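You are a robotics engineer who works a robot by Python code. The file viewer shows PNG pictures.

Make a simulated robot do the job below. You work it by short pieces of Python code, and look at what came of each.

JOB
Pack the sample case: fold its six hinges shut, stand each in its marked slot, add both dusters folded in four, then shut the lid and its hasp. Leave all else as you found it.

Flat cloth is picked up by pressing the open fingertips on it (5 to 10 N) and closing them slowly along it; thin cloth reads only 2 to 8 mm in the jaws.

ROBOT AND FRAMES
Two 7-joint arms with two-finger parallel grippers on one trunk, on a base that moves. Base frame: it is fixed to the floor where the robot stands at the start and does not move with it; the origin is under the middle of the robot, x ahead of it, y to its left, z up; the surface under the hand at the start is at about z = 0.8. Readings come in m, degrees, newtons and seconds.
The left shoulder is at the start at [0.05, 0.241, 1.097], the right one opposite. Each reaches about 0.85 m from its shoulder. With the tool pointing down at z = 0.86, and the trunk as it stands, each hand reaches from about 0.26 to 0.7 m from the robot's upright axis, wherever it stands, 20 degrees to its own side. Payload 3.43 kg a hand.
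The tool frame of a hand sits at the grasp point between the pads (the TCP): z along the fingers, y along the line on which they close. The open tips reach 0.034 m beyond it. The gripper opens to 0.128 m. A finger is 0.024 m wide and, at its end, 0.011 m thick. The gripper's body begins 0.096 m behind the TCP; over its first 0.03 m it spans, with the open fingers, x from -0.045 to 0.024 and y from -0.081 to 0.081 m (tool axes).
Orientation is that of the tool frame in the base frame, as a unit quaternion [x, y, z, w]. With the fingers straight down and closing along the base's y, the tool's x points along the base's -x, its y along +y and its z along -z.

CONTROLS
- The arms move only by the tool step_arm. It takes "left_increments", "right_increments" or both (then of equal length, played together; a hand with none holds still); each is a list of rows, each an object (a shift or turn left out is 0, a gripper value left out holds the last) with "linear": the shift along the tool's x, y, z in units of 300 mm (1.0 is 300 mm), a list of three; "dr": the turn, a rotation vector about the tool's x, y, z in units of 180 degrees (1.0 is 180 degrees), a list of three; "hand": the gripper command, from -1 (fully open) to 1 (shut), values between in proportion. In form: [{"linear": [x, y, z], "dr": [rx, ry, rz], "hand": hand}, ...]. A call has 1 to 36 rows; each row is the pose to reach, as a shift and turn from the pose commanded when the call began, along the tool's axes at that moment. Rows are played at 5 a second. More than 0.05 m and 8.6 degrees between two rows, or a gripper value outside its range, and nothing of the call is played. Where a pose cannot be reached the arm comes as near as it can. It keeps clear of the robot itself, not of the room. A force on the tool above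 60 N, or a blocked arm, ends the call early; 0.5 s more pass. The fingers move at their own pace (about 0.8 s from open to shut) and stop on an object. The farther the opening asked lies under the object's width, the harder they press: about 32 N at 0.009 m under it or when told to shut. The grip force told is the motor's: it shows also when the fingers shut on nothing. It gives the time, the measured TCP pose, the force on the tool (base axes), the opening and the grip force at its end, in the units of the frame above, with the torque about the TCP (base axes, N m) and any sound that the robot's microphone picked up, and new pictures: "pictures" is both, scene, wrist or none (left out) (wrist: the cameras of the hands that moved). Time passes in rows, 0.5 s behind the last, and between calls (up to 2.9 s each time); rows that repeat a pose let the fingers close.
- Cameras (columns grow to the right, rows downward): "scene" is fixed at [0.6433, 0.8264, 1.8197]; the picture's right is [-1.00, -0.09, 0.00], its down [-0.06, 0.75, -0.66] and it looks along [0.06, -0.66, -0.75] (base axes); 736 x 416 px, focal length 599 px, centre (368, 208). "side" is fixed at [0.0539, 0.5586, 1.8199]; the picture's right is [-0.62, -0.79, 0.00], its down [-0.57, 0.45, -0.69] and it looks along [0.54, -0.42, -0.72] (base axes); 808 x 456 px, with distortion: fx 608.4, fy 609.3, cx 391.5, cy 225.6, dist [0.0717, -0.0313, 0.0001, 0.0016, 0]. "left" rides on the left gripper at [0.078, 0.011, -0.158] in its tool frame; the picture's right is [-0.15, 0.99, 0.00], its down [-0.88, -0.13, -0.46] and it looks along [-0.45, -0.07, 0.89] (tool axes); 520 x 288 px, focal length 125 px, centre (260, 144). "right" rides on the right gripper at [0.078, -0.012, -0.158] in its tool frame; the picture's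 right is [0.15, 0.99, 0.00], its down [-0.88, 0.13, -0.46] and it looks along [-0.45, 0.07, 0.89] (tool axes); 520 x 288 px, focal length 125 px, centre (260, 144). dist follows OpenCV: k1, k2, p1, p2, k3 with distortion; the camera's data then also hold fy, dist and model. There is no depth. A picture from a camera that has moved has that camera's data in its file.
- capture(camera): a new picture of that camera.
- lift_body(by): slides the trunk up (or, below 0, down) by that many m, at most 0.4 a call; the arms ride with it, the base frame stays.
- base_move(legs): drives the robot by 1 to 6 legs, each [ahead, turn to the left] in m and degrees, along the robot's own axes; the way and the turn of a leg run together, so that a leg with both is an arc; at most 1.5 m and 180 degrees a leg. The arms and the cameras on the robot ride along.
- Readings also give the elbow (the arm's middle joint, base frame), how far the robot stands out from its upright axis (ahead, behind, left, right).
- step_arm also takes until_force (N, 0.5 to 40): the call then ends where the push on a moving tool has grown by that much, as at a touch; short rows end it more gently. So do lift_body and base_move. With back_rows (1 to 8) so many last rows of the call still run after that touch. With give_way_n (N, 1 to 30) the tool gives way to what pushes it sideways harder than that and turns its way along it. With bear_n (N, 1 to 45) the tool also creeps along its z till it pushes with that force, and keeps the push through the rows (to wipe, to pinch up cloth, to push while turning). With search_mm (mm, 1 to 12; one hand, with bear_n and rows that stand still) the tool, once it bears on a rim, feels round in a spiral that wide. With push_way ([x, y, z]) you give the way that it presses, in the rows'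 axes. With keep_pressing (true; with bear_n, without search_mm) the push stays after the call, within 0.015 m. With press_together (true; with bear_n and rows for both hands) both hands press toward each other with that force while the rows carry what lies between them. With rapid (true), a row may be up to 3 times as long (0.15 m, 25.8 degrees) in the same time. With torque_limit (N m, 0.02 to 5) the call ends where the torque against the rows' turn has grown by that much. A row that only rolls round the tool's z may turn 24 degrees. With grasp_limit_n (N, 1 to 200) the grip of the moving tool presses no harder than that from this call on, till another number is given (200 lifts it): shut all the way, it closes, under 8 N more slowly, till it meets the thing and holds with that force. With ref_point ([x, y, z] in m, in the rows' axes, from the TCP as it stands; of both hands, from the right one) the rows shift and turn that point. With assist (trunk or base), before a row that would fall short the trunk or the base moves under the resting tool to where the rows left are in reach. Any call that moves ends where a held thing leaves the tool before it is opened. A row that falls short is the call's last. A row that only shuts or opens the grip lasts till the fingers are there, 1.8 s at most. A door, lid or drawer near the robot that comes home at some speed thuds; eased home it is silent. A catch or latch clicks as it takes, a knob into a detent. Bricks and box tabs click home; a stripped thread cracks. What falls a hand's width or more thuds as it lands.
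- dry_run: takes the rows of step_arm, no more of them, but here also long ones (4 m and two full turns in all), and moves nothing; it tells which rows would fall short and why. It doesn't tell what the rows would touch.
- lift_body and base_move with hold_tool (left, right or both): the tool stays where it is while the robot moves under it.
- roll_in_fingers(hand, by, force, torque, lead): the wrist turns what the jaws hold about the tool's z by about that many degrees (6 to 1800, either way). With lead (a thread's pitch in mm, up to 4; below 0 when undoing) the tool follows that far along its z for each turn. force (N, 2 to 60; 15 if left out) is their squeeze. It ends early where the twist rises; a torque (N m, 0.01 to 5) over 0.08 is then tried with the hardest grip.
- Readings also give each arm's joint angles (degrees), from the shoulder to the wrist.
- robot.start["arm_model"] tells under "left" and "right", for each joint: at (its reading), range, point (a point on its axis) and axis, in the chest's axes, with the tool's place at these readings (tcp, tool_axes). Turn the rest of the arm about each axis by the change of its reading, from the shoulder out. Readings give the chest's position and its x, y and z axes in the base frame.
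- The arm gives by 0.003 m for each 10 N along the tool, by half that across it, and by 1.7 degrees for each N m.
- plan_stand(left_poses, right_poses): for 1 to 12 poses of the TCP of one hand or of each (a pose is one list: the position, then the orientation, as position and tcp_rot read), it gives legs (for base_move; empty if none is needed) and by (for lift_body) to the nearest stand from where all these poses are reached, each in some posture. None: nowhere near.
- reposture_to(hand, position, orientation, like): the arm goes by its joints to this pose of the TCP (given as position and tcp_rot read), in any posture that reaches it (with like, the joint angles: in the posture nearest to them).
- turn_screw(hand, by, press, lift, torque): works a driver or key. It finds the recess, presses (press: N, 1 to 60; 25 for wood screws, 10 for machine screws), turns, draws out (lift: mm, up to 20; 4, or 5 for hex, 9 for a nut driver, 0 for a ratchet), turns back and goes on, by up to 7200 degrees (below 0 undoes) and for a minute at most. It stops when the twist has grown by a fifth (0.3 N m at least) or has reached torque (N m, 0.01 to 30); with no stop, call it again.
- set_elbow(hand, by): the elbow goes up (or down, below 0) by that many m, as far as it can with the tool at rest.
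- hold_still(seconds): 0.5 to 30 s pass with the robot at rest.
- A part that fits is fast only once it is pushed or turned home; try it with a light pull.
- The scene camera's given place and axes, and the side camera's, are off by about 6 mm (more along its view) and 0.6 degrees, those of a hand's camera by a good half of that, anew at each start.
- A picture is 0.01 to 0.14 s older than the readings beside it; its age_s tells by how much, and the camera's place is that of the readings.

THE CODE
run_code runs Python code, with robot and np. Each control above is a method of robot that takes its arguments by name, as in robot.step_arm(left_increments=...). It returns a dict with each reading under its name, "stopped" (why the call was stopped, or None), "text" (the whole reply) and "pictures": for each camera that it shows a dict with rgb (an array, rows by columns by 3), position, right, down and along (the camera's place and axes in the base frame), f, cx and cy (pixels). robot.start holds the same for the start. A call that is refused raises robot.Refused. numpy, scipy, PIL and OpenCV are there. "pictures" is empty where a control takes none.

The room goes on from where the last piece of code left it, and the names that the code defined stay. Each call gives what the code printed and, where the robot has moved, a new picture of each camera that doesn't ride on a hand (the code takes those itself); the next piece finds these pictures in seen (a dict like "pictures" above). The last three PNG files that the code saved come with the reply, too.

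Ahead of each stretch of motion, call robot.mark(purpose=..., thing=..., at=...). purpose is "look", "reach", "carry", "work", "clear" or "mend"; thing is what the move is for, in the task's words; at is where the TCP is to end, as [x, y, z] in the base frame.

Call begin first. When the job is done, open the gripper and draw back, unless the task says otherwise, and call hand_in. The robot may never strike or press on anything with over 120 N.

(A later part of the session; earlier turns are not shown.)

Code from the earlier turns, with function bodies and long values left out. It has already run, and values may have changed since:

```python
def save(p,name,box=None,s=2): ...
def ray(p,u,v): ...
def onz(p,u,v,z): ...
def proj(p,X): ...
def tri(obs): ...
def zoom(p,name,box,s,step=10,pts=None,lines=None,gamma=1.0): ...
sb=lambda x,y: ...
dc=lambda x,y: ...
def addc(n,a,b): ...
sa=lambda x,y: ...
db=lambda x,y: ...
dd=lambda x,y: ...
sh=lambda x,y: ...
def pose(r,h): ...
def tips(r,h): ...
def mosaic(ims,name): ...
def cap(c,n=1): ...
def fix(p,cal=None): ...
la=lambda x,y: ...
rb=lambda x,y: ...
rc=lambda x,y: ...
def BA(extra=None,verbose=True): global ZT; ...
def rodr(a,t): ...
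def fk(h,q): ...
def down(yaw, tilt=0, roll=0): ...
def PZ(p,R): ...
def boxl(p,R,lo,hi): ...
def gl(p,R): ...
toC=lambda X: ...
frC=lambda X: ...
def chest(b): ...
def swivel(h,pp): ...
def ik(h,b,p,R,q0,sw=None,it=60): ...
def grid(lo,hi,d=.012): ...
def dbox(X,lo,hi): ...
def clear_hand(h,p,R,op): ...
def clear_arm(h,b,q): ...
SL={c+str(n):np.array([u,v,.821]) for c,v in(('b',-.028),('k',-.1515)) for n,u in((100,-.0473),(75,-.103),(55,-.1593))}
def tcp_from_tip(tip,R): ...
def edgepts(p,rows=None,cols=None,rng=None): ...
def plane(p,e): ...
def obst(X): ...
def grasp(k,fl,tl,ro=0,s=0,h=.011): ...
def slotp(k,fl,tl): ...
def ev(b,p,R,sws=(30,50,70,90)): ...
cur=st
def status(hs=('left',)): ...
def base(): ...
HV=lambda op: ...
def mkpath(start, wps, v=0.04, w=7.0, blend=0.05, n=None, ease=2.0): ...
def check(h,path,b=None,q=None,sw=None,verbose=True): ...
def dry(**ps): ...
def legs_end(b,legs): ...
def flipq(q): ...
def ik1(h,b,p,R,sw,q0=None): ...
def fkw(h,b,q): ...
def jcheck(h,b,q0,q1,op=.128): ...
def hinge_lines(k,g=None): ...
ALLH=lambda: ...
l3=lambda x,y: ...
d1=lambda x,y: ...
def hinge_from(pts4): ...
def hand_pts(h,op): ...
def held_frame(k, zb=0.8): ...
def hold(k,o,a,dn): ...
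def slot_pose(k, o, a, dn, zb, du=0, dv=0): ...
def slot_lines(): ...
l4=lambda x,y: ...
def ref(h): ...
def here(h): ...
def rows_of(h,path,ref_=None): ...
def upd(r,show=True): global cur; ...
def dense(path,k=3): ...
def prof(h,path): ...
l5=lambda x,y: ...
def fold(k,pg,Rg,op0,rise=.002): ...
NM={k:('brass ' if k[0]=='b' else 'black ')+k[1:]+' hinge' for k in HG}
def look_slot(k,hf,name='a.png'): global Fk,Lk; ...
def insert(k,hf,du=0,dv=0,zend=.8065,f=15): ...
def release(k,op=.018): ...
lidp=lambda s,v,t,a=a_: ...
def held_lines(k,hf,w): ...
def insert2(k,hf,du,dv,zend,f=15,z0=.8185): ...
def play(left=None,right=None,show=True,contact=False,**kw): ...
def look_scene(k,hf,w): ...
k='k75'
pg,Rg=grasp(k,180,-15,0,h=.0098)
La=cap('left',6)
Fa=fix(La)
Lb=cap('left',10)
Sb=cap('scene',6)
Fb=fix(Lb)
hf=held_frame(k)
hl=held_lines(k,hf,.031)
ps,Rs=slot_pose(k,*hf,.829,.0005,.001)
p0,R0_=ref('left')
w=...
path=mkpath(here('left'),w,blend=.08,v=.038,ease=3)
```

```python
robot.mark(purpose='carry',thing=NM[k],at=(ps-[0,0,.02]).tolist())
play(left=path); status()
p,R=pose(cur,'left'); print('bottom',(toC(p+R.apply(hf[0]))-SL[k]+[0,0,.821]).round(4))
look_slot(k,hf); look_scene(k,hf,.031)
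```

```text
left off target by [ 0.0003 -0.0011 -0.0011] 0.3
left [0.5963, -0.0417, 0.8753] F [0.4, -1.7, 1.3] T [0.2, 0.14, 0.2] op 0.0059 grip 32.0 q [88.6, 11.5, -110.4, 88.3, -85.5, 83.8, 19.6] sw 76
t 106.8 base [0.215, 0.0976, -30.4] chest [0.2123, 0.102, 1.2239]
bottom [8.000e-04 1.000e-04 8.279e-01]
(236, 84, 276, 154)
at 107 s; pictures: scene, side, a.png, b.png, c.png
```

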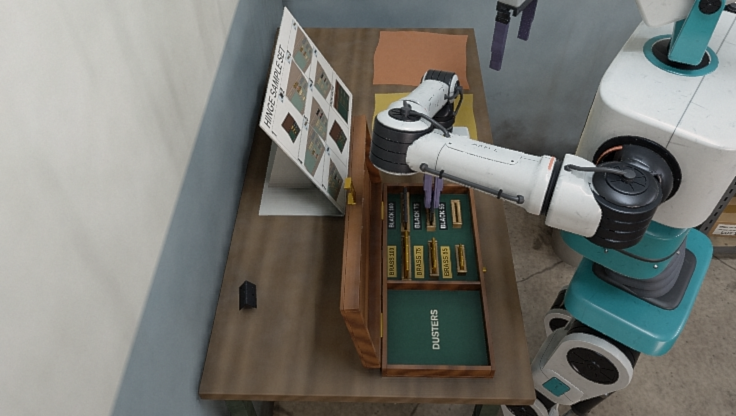

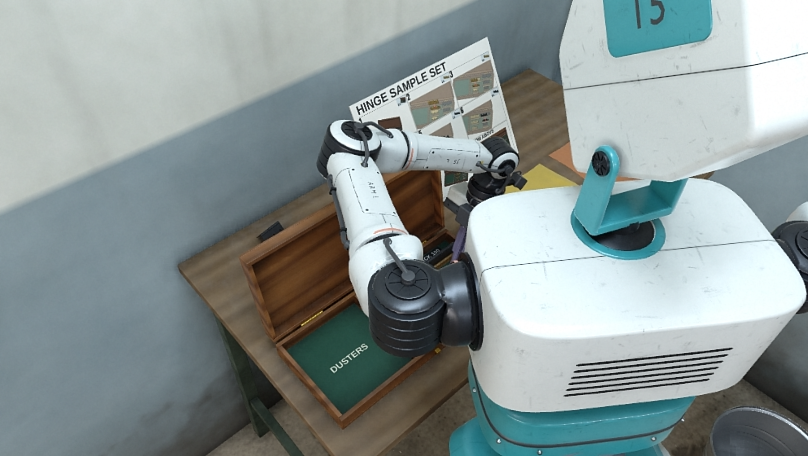

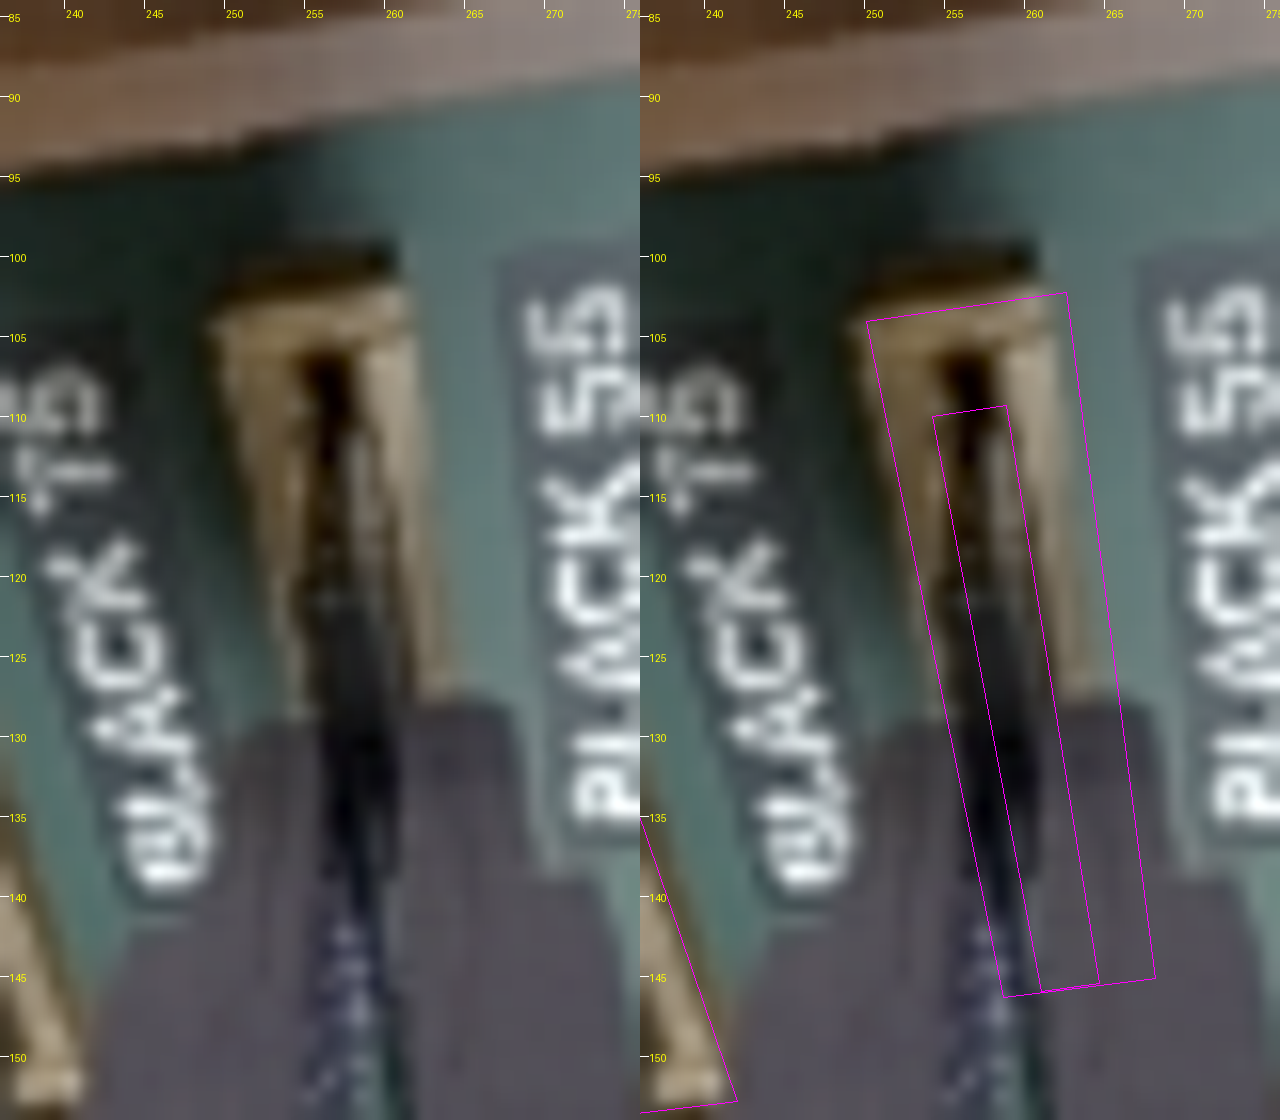

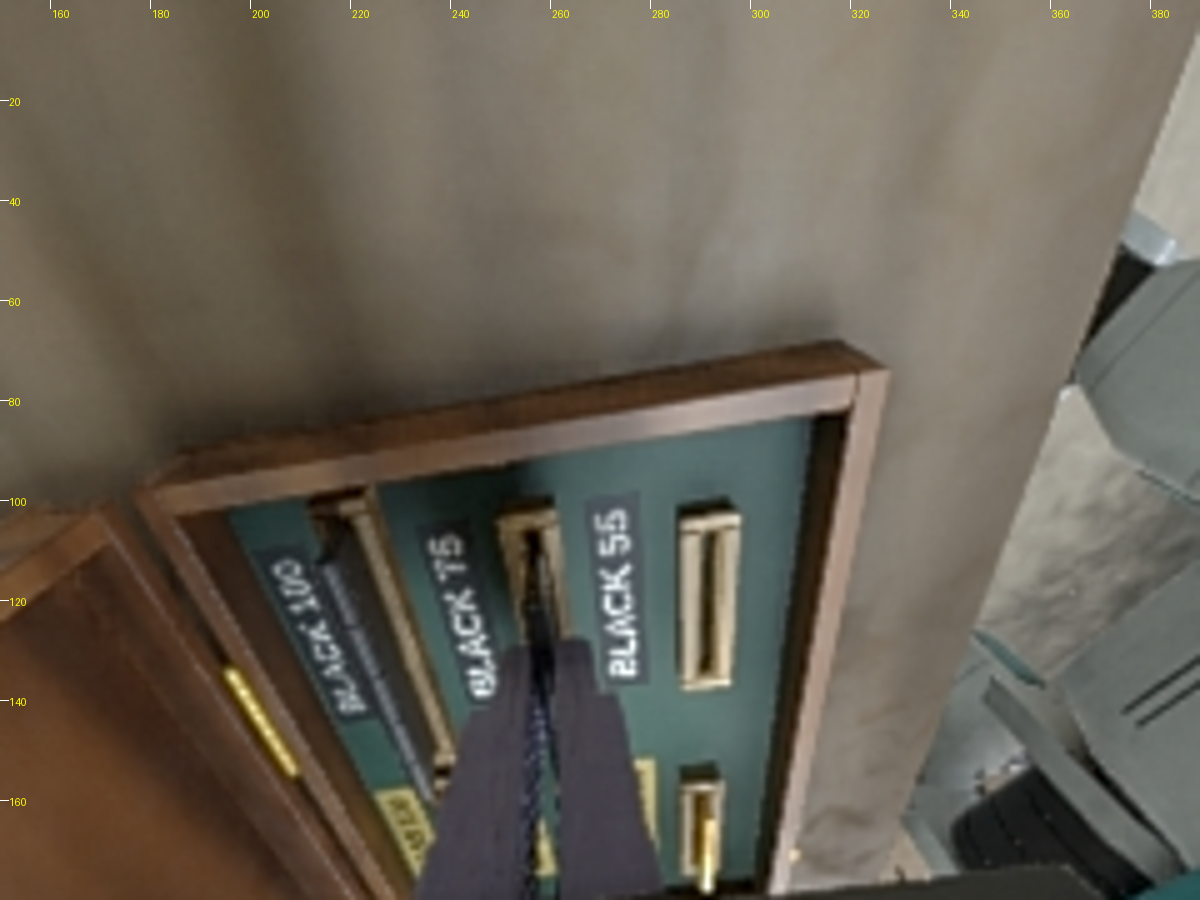

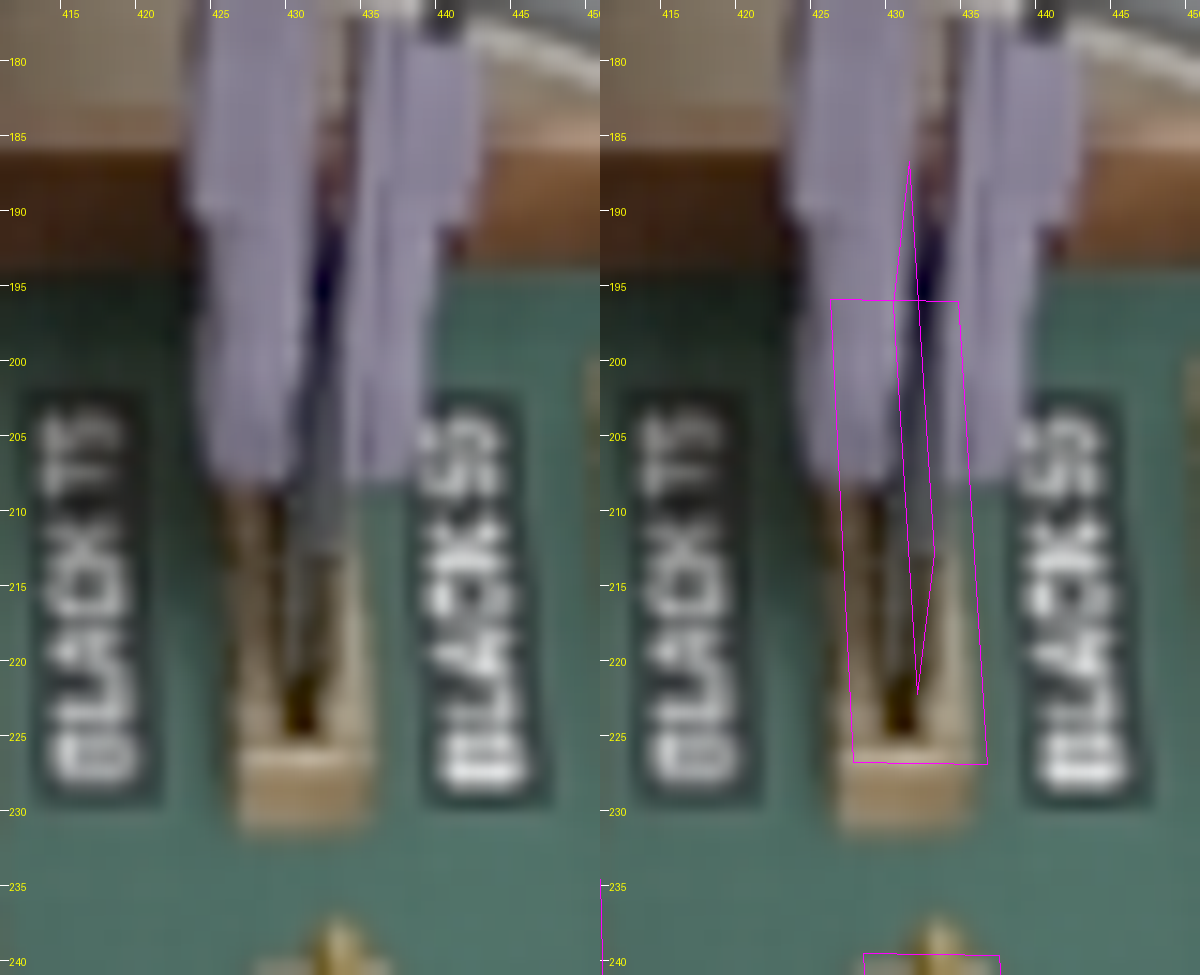

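```python
insert(k,hf,.0009,.0006,.807,15)
```

```text
left [0.597, -0.0407, 0.8569] F [2.4, -1.7, 5.5] T [0.4, 0.17, 0.25] op 0.0059 grip 31.7 q [86.7, 11.4, -111.5, 87.6, -87.4, 81.9, 19.7] sw 76
t 108.9 base [0.215, 0.0976, -30.4] chest [0.2121, 0.1021, 1.2241]
bottom [1.700e-03 7.000e-04 8.095e-01]
at 109 s; pictures: scene, side, a.png
```

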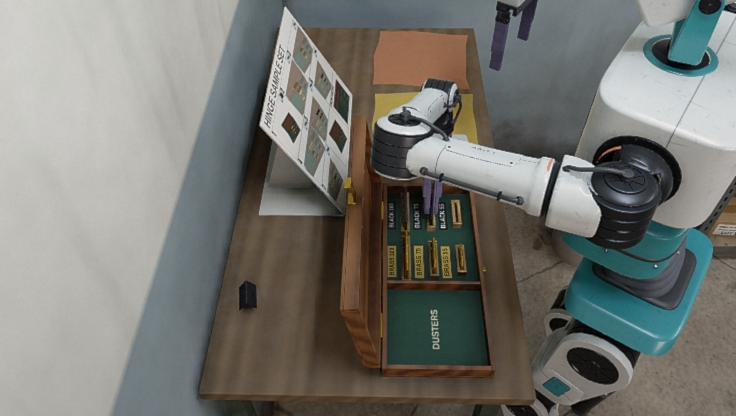

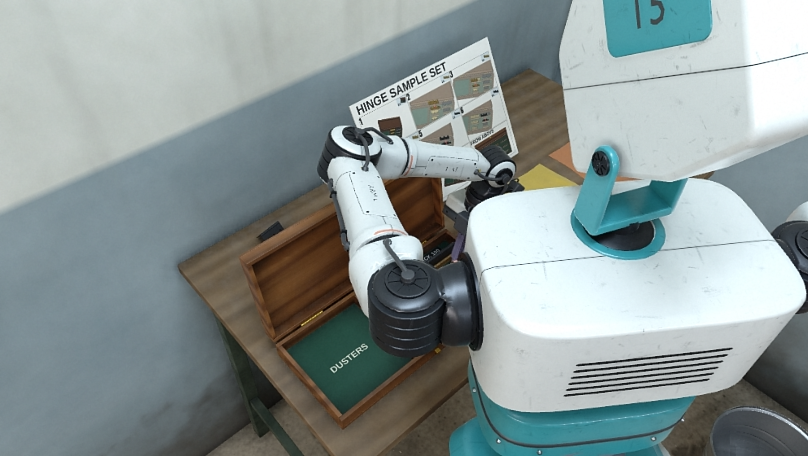

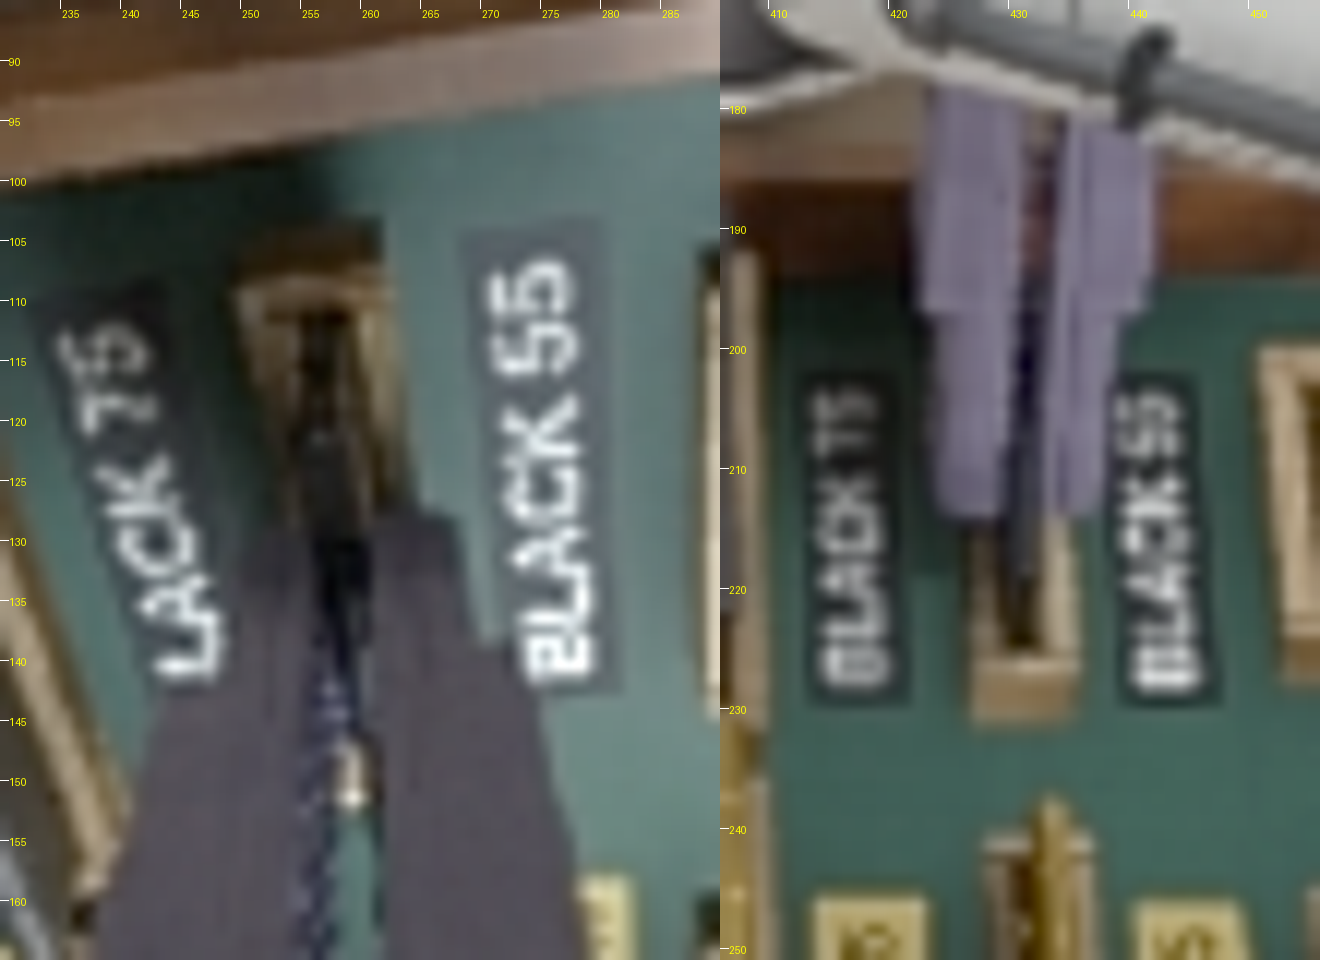

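```python
release(k,.019)
k='k55'
pg,Rg=grasp(k,180,0,9,h=.0085); print(pg,clear_hand('left',pg,Rg,.038))
p0,R0_=ref('left')
w=[(p0+[0,-.005,.035],R0_,.019),([.62,.08,1.135],down(98,-3),.03),([.86,.20,1.14],Rg,.038),(pg-Rg.apply([0,0,.15]),Rg,.038),(pg,Rg,.038)]
path=mkpath(here('left'),w,blend=.08,v=.038,ease=3)
q=check('left',path); prof('left',path); dry(left=path)
```

```text
left [0.597, -0.0407, 0.8578] F [0.8, -2.4, 0.8] T [0.41, 0.3, 0.18] op 0.0187 grip 0.0 q [86.7, 11.6, -111.3, 87.5, -87.0, 81.9, 19.1] sw 76
t 109.8 base [0.215, 0.0976, -30.4] chest [0.2122, 0.1019, 1.2239]
[0.94962819 0.20235836 0.8420814 ] (np.float64(0.014743795551727775), 'wall')
left n 27 hand 0.015 wall @26 | arm 0.055 wall @26 | joint 12 j6 @13 | err 0.0001 q [  80.   45. -104.   52.  -90.   64.  -36.] sw 74
50c 53c 65l 64l 70l 89l 90l 87l 77h 56h 32h 25h 24h 23h 25h 48h 72h 80w 65w 51w 40w 31w 25w 20w 16w 15w 14w
dry: every row is in reach
at 110 s; pictures: scene, side, a.png
```

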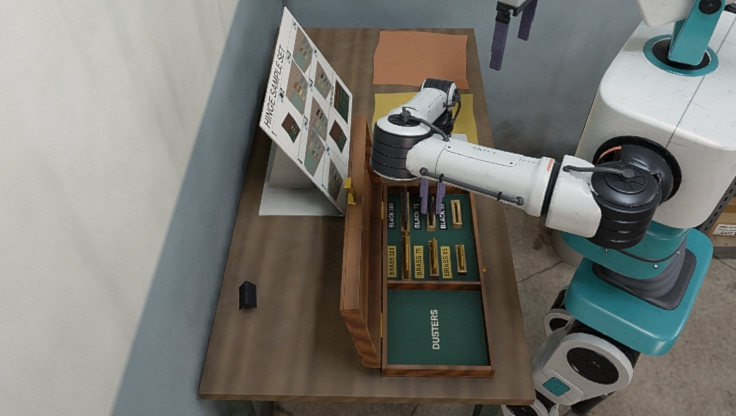

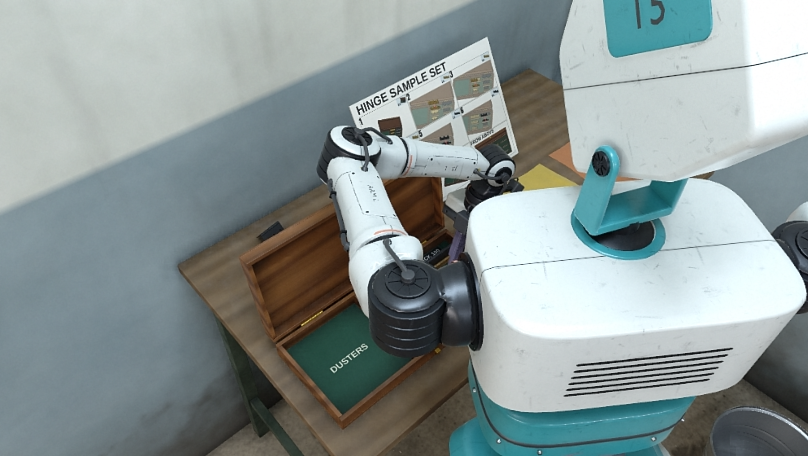

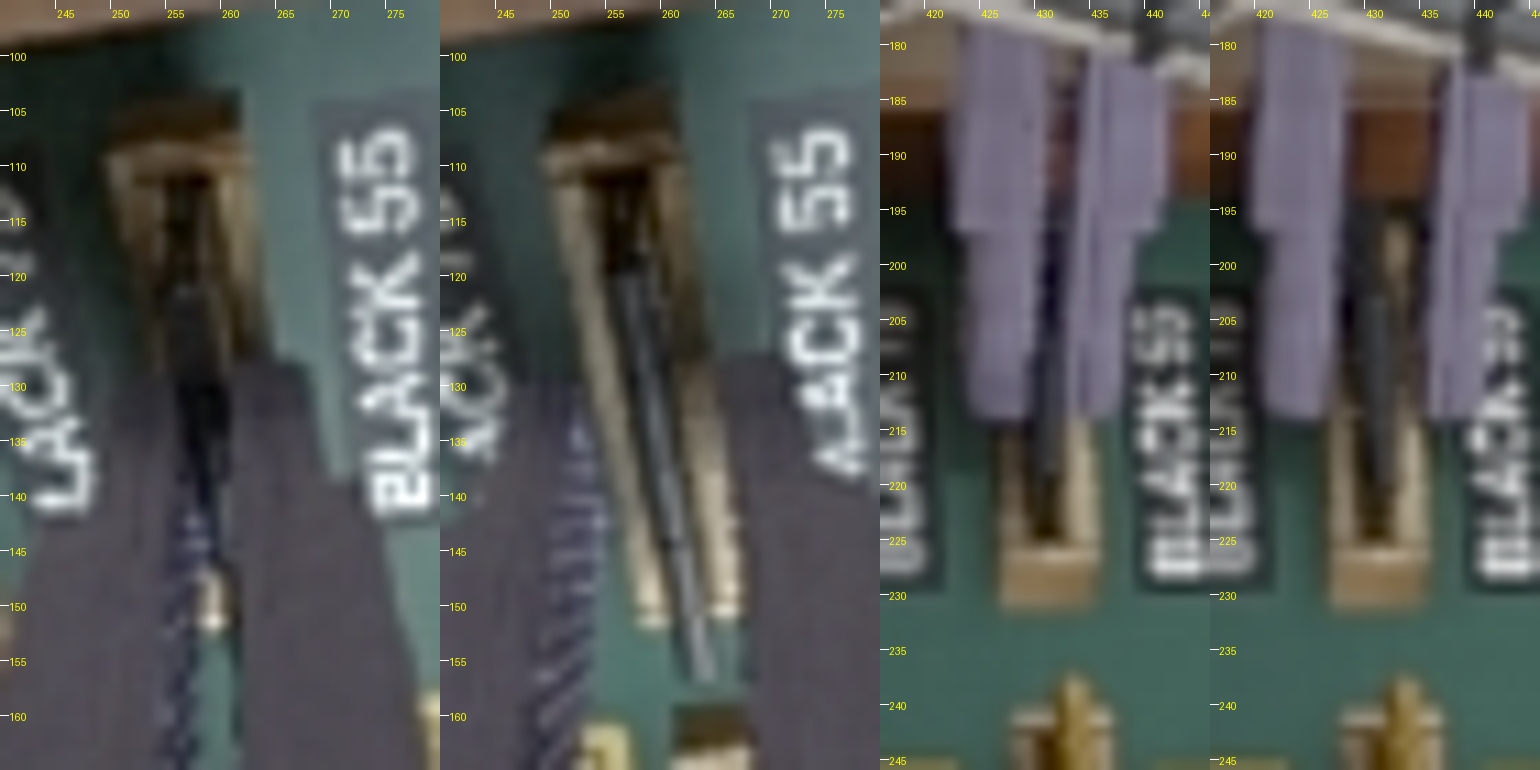

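```python
pg,Rg=grasp(k,180,0,9,h=.009)
w=[(p0+[0,-.005,.035],R0_,.019),([.62,.08,1.145],down(98,-3),.03),([.86,.20,1.15],Rg,.038),(pg-Rg.apply([0,0,.15]),Rg,.038),(pg,Rg,.038)]
path=mkpath(here('left'),w,blend=.08,v=.038,ease=3); check('left',path)
robot.mark(purpose='reach',thing=NM[k],at=pg.tolist())
play(left=path); status()
La=cap('left',6); Fa=fix(La)
mosaic([zoom(Fa,None,(225,85,295,175),10,gamma=.6),zoom(Fa,None,(225,85,295,175),10,gamma=.6,lines=hinge_lines(k))],'a.png')
```

```text
left n 27 hand 0.015 wall @26 | arm 0.055 wall @26 | joint 10 j6 @13 | err 0.0001 q [  80.   45. -104.   52.  -90.   64.  -36.] sw 74
left [0.9496, 0.2019, 0.8427] F [0.5, -0.2, 1.2] T [0.07, 0.2, 0.12] op 0.0378 grip 0.1 q [80.1, 44.7, -103.5, 52.1, -90.3, 64.1, -36.4] sw 74
t 115.6 base [0.215, 0.0976, -30.4] chest [0.2122, 0.1019, 1.2235]
at 116 s; pictures: scene, side, a.png
```

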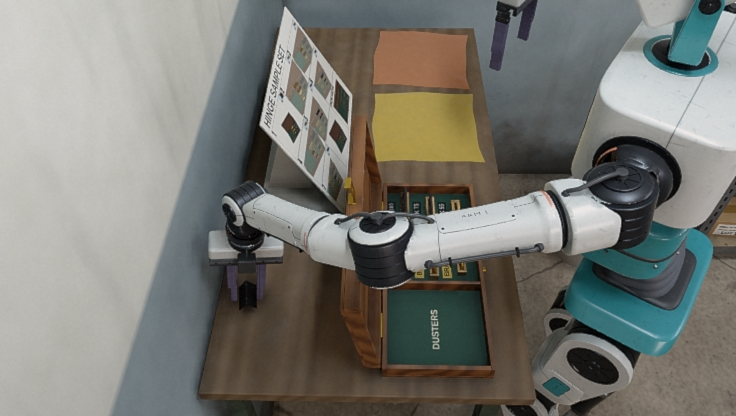

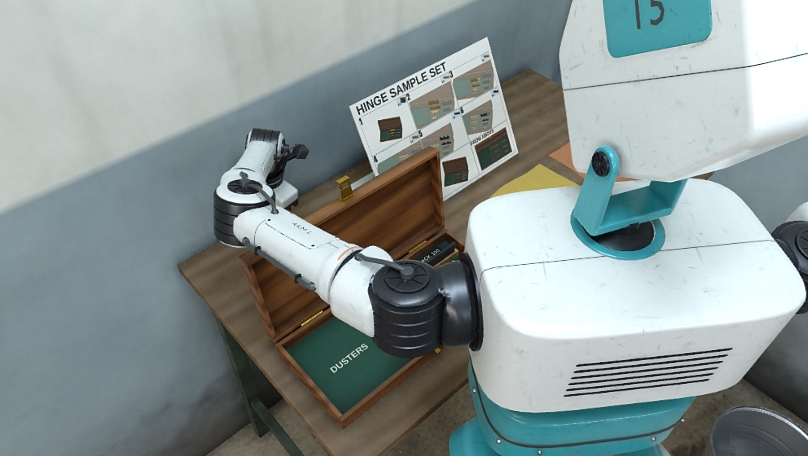

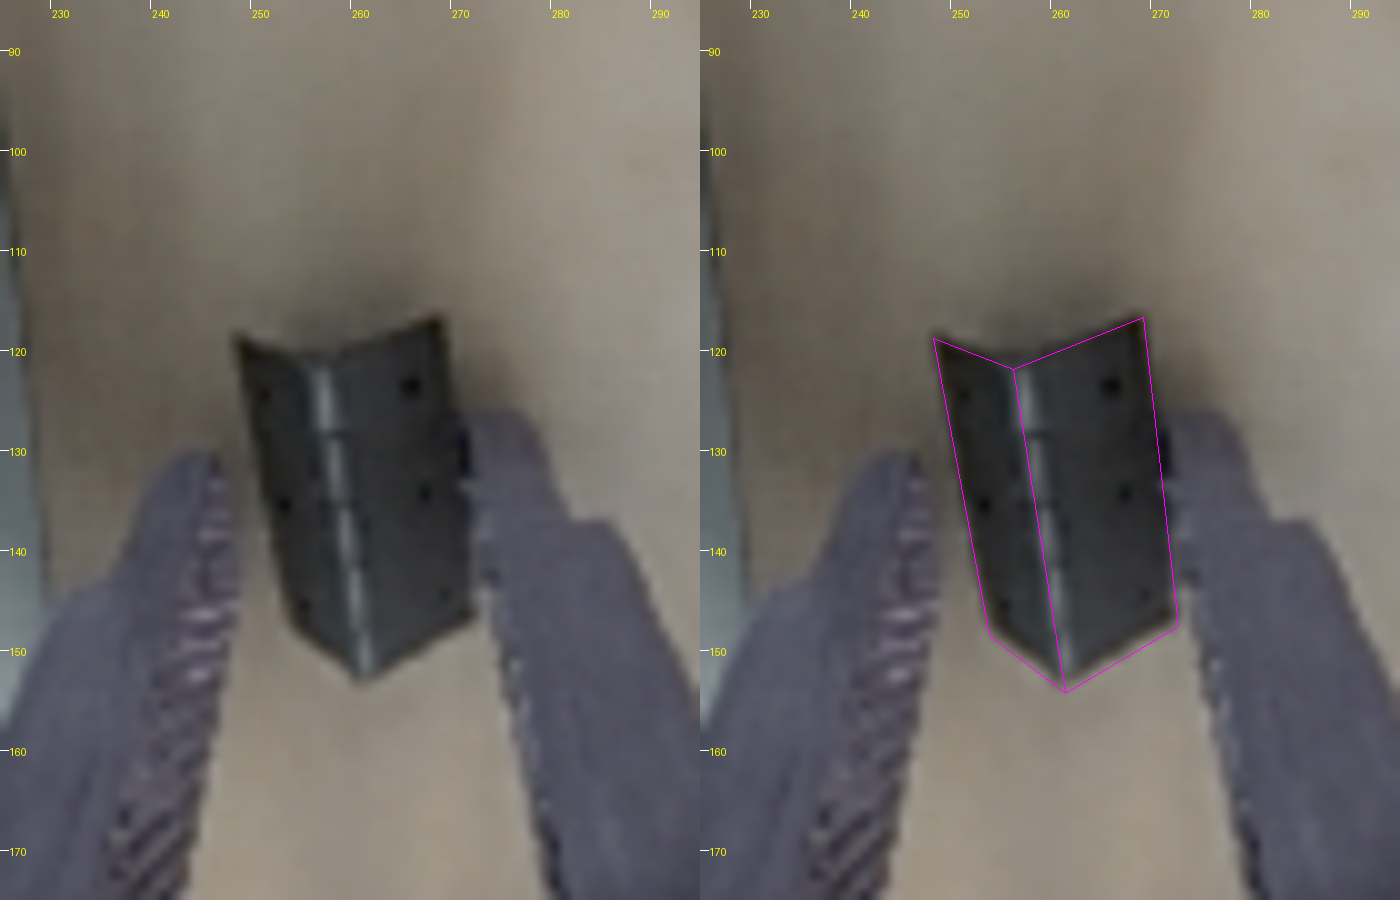

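```python
fold(k,pg,Rg,.038,.0015)
Lb=cap('left',10); Sb=cap('scene',6); Fb=fix(Lb)
hf=held_frame(k); print(hf); hold(k,*hf); o,a,dn=hf
hl=held_lines(k,hf,.0265); print(proj(Fb,np.array(hl[0])).round(1))
mosaic([zoom(Fb,None,(240,90,280,175),10,gamma=.6),zoom(Fb,None,(240,90,280,175),10,gamma=.6,lines=hl),zoom(fix(Sb),None,(220,260,275,325),12,gamma=.6,lines=hl)],'a.png')
ps,Rs=slot_pose(k,*hf,.829,.0012,.001); print(ps)
p0,R0_=ref('left')
w=[(p0-R0_.apply([0,0,.15]),R0_,None),([.87,.10,1.145],R0_,None),([.63,-.02,1.14],down(95,0),None),(ps+[0,0,.1],Rs,None),(ps,Rs,None)]
path=mkpath(here('left'),w,blend=.08,v=.04,ease=3)
q=check('left',path); prof('left',path); dry(left=path)
```

```text
left [0.9499, 0.2022, 0.8442] F [-0.3, 0.1, 1.8] T [0.12, 0.12, -0.13] op 0.0051 grip 31.9 q [80.3, 44.9, -103.5, 52.5, -90.5, 64.1, -36.1] sw 74
t 118.6 base [0.215, 0.0976, -30.4] chest [0.2122, 0.1019, 1.2235]
(array([-0.00033079,  0.        ,  0.04445536]), array([0.99999566, 0.        , 0.00294702]), array([-0.00294702,  0.        ,  0.99999566]))
[[262.7 147.4]
 [258.1 117.4]
 [257.7 122.4]
 [262.9 155.3]
 [262.7 147.4]]
[ 0.54002659 -0.03585055  0.87345615]
left n 26 hand 0.016 wall @0 | arm 0.056 wall @0 | joint 14 j6 @12 | err 0.0001 q [  88.   20. -110.  111.  -99.   71.   36.] sw 79
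15w 18w 23w 30w 38w 47w 59w 72w 86w 77h 54h 39h 41h 54h 69l 83l 100l 114l 129l 132l 110c 72c 43c 28c 23c 22c
dry: every row is in reach
at 119 s; pictures: scene, side, a.png
```

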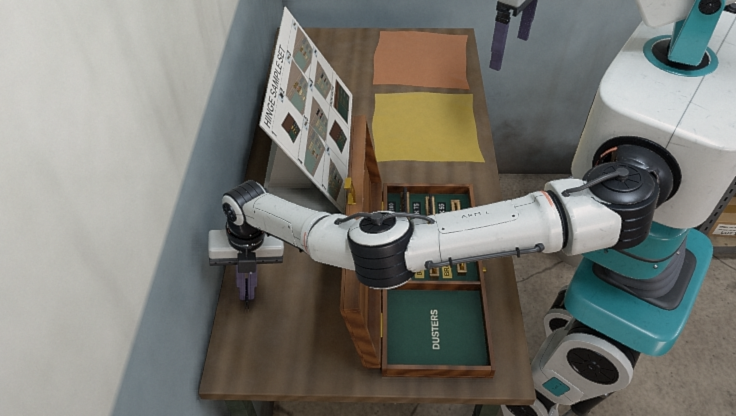

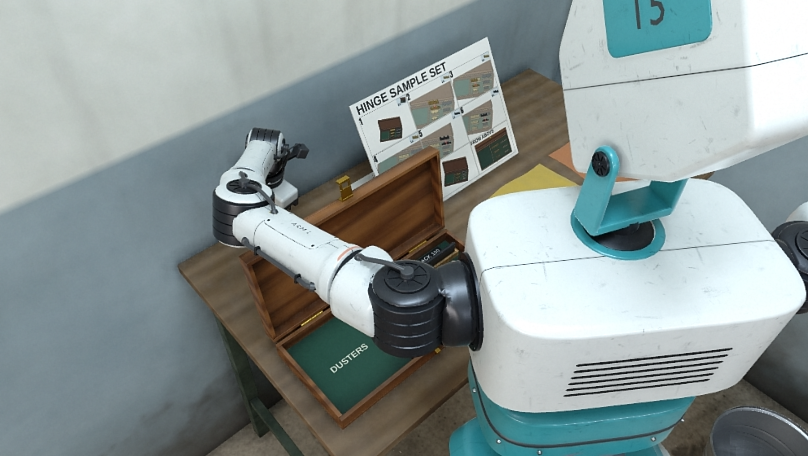

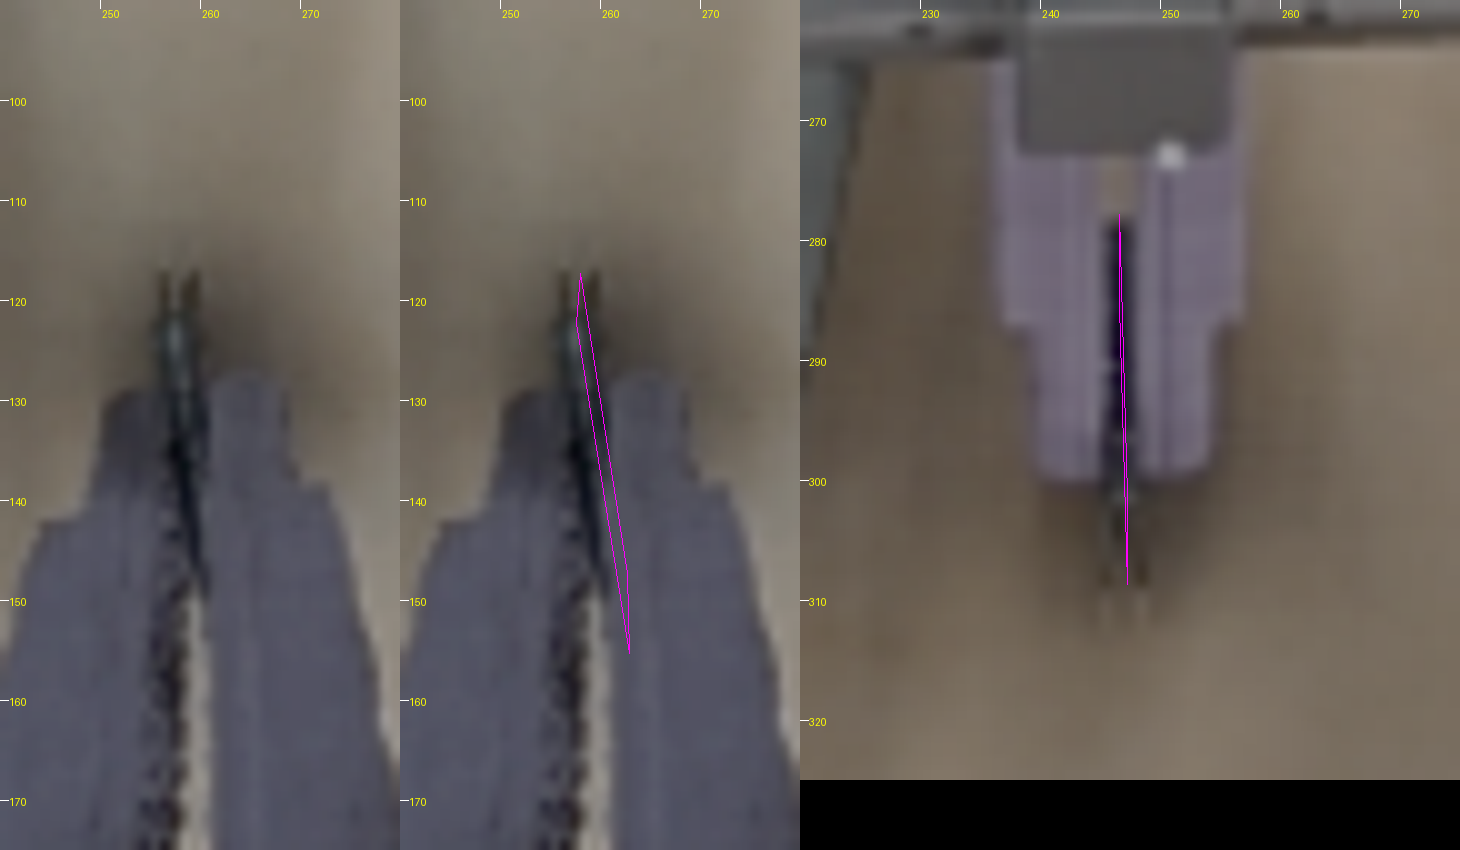

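```python
robot.mark(purpose='carry',thing=NM[k],at=(ps-[0,0,.02]).tolist())
play(left=path); status()
p,R=pose(cur,'left'); print('bottom',(toC(p+R.apply(hf[0]))-SL[k]+[0,0,.821]).round(4))
look_slot(k,hf); look_scene(k,hf,.0265)
```

```text
left [0.5405, -0.0358, 0.8738] F [-0.6, -1.4, 1.1] T [0.17, 0.04, 0.18] op 0.0051 grip 32.4 q [88.9, 19.9, -110.6, 111.3, -99.1, 70.8, 36.7] sw 78
t 124.2 base [0.215, 0.0976, -30.4] chest [0.2122, 0.1019, 1.2233]
bottom [0.0017 0.001  0.8293]
(238, 92, 278, 162)
at 124 s; pictures: scene, side, a.png, b.png, c.png
```

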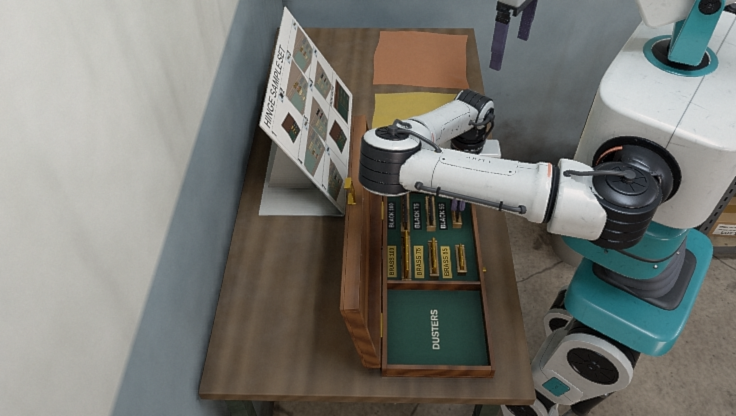

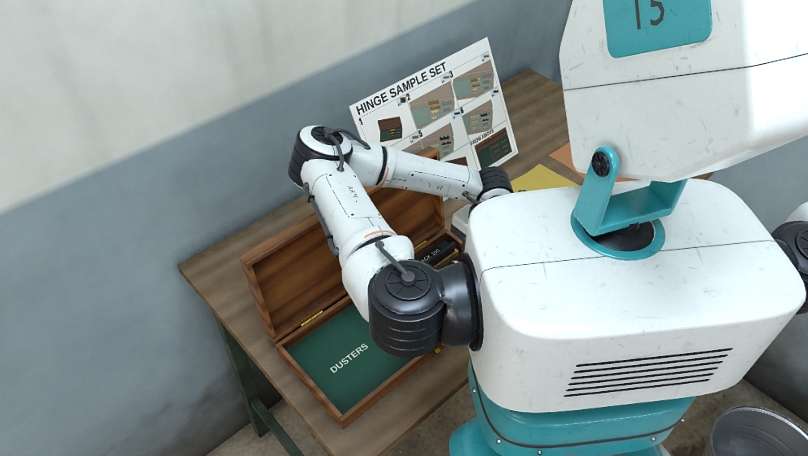

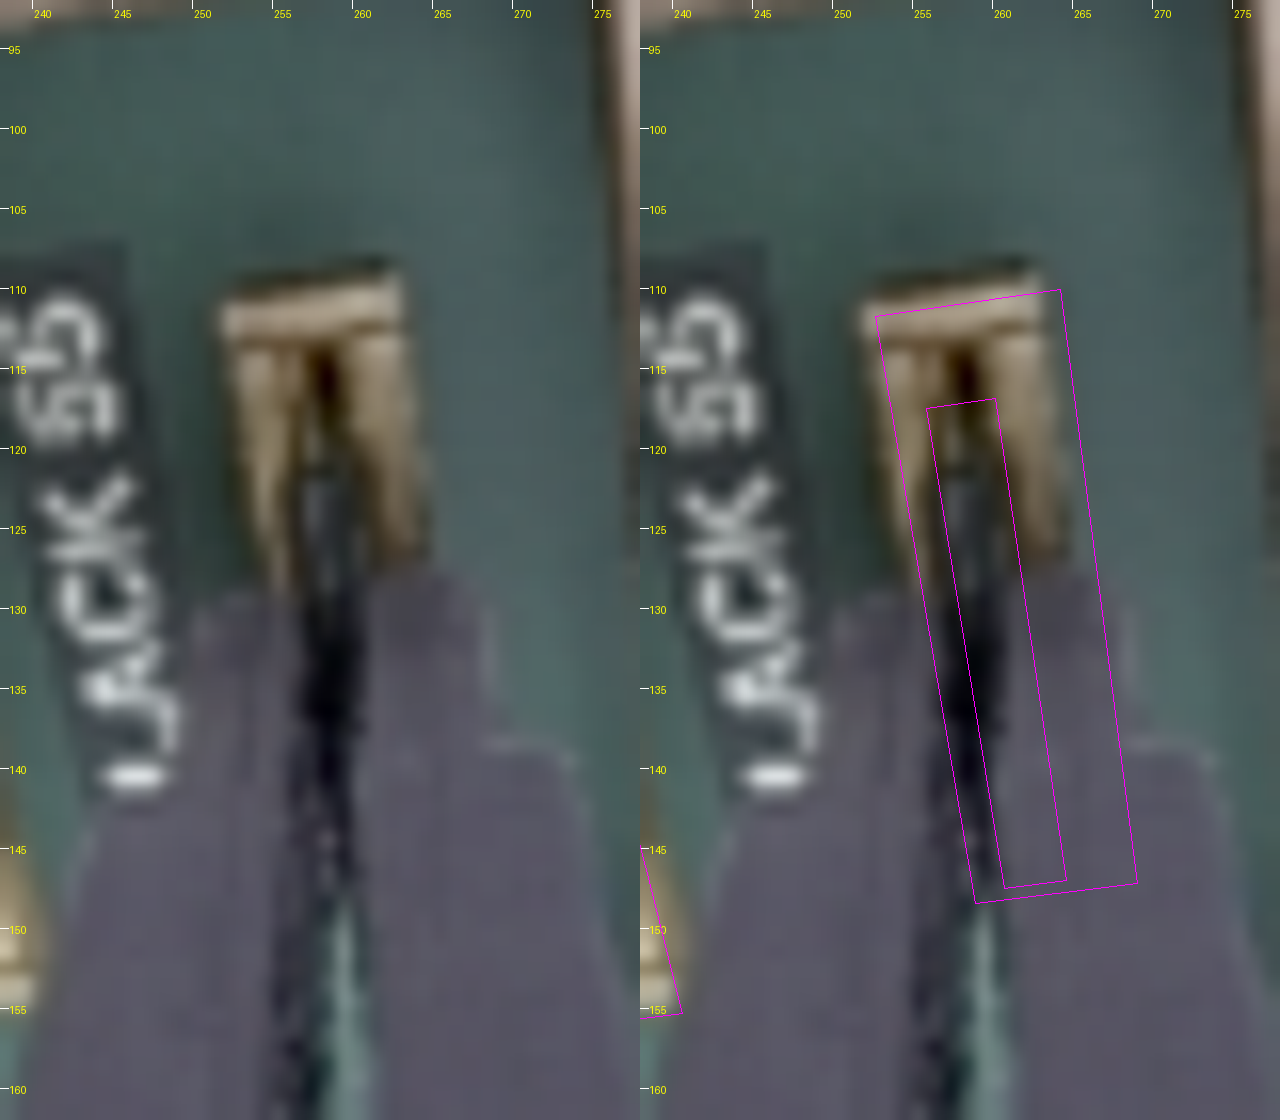

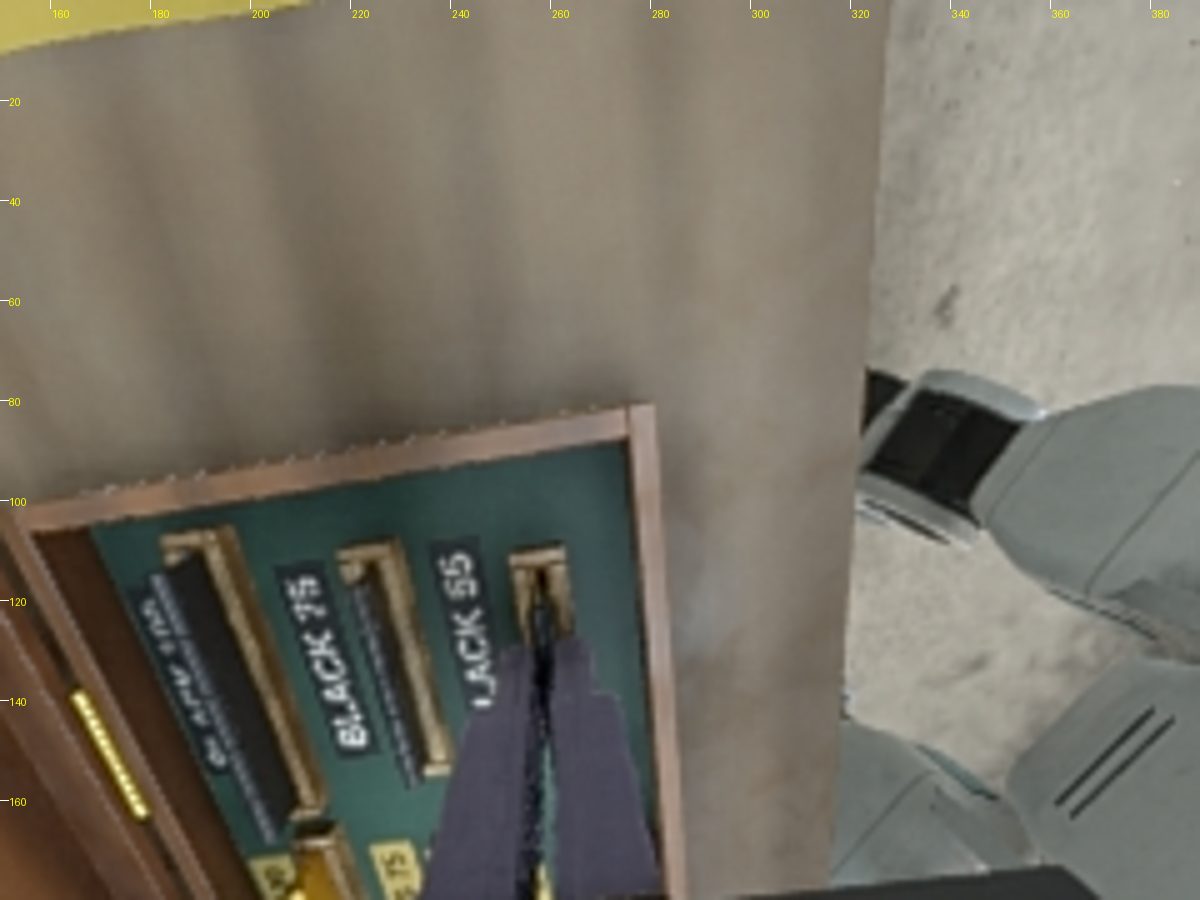

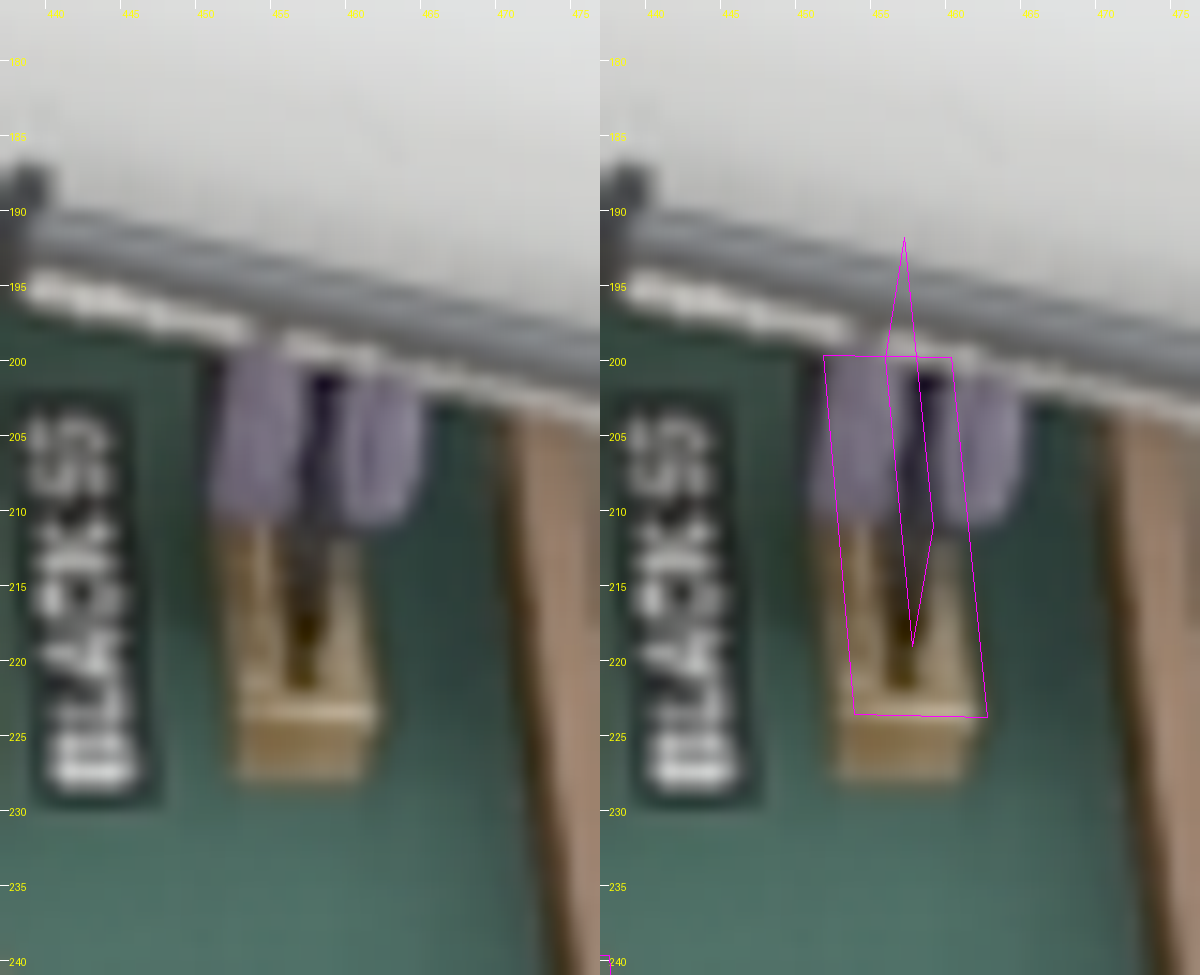

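```python
insert(k,hf,.0013,.0003,.808,14)
```

```text
left [0.5406, -0.0368, 0.855] F [-0.6, -1.5, 7.1] T [0.54, -0.06, 0.01] op 0.0051 grip 32.4 q [86.8, 19.1, -111.9, 109.4, -101.2, 69.5, 36.5] sw 78
t 126.1 base [0.215, 0.0976, -30.4] chest [0.2119, 0.1021, 1.2234]
bottom [1.800e-03 1.000e-04 8.105e-01]
at 126 s; pictures: scene, side, a.png
```

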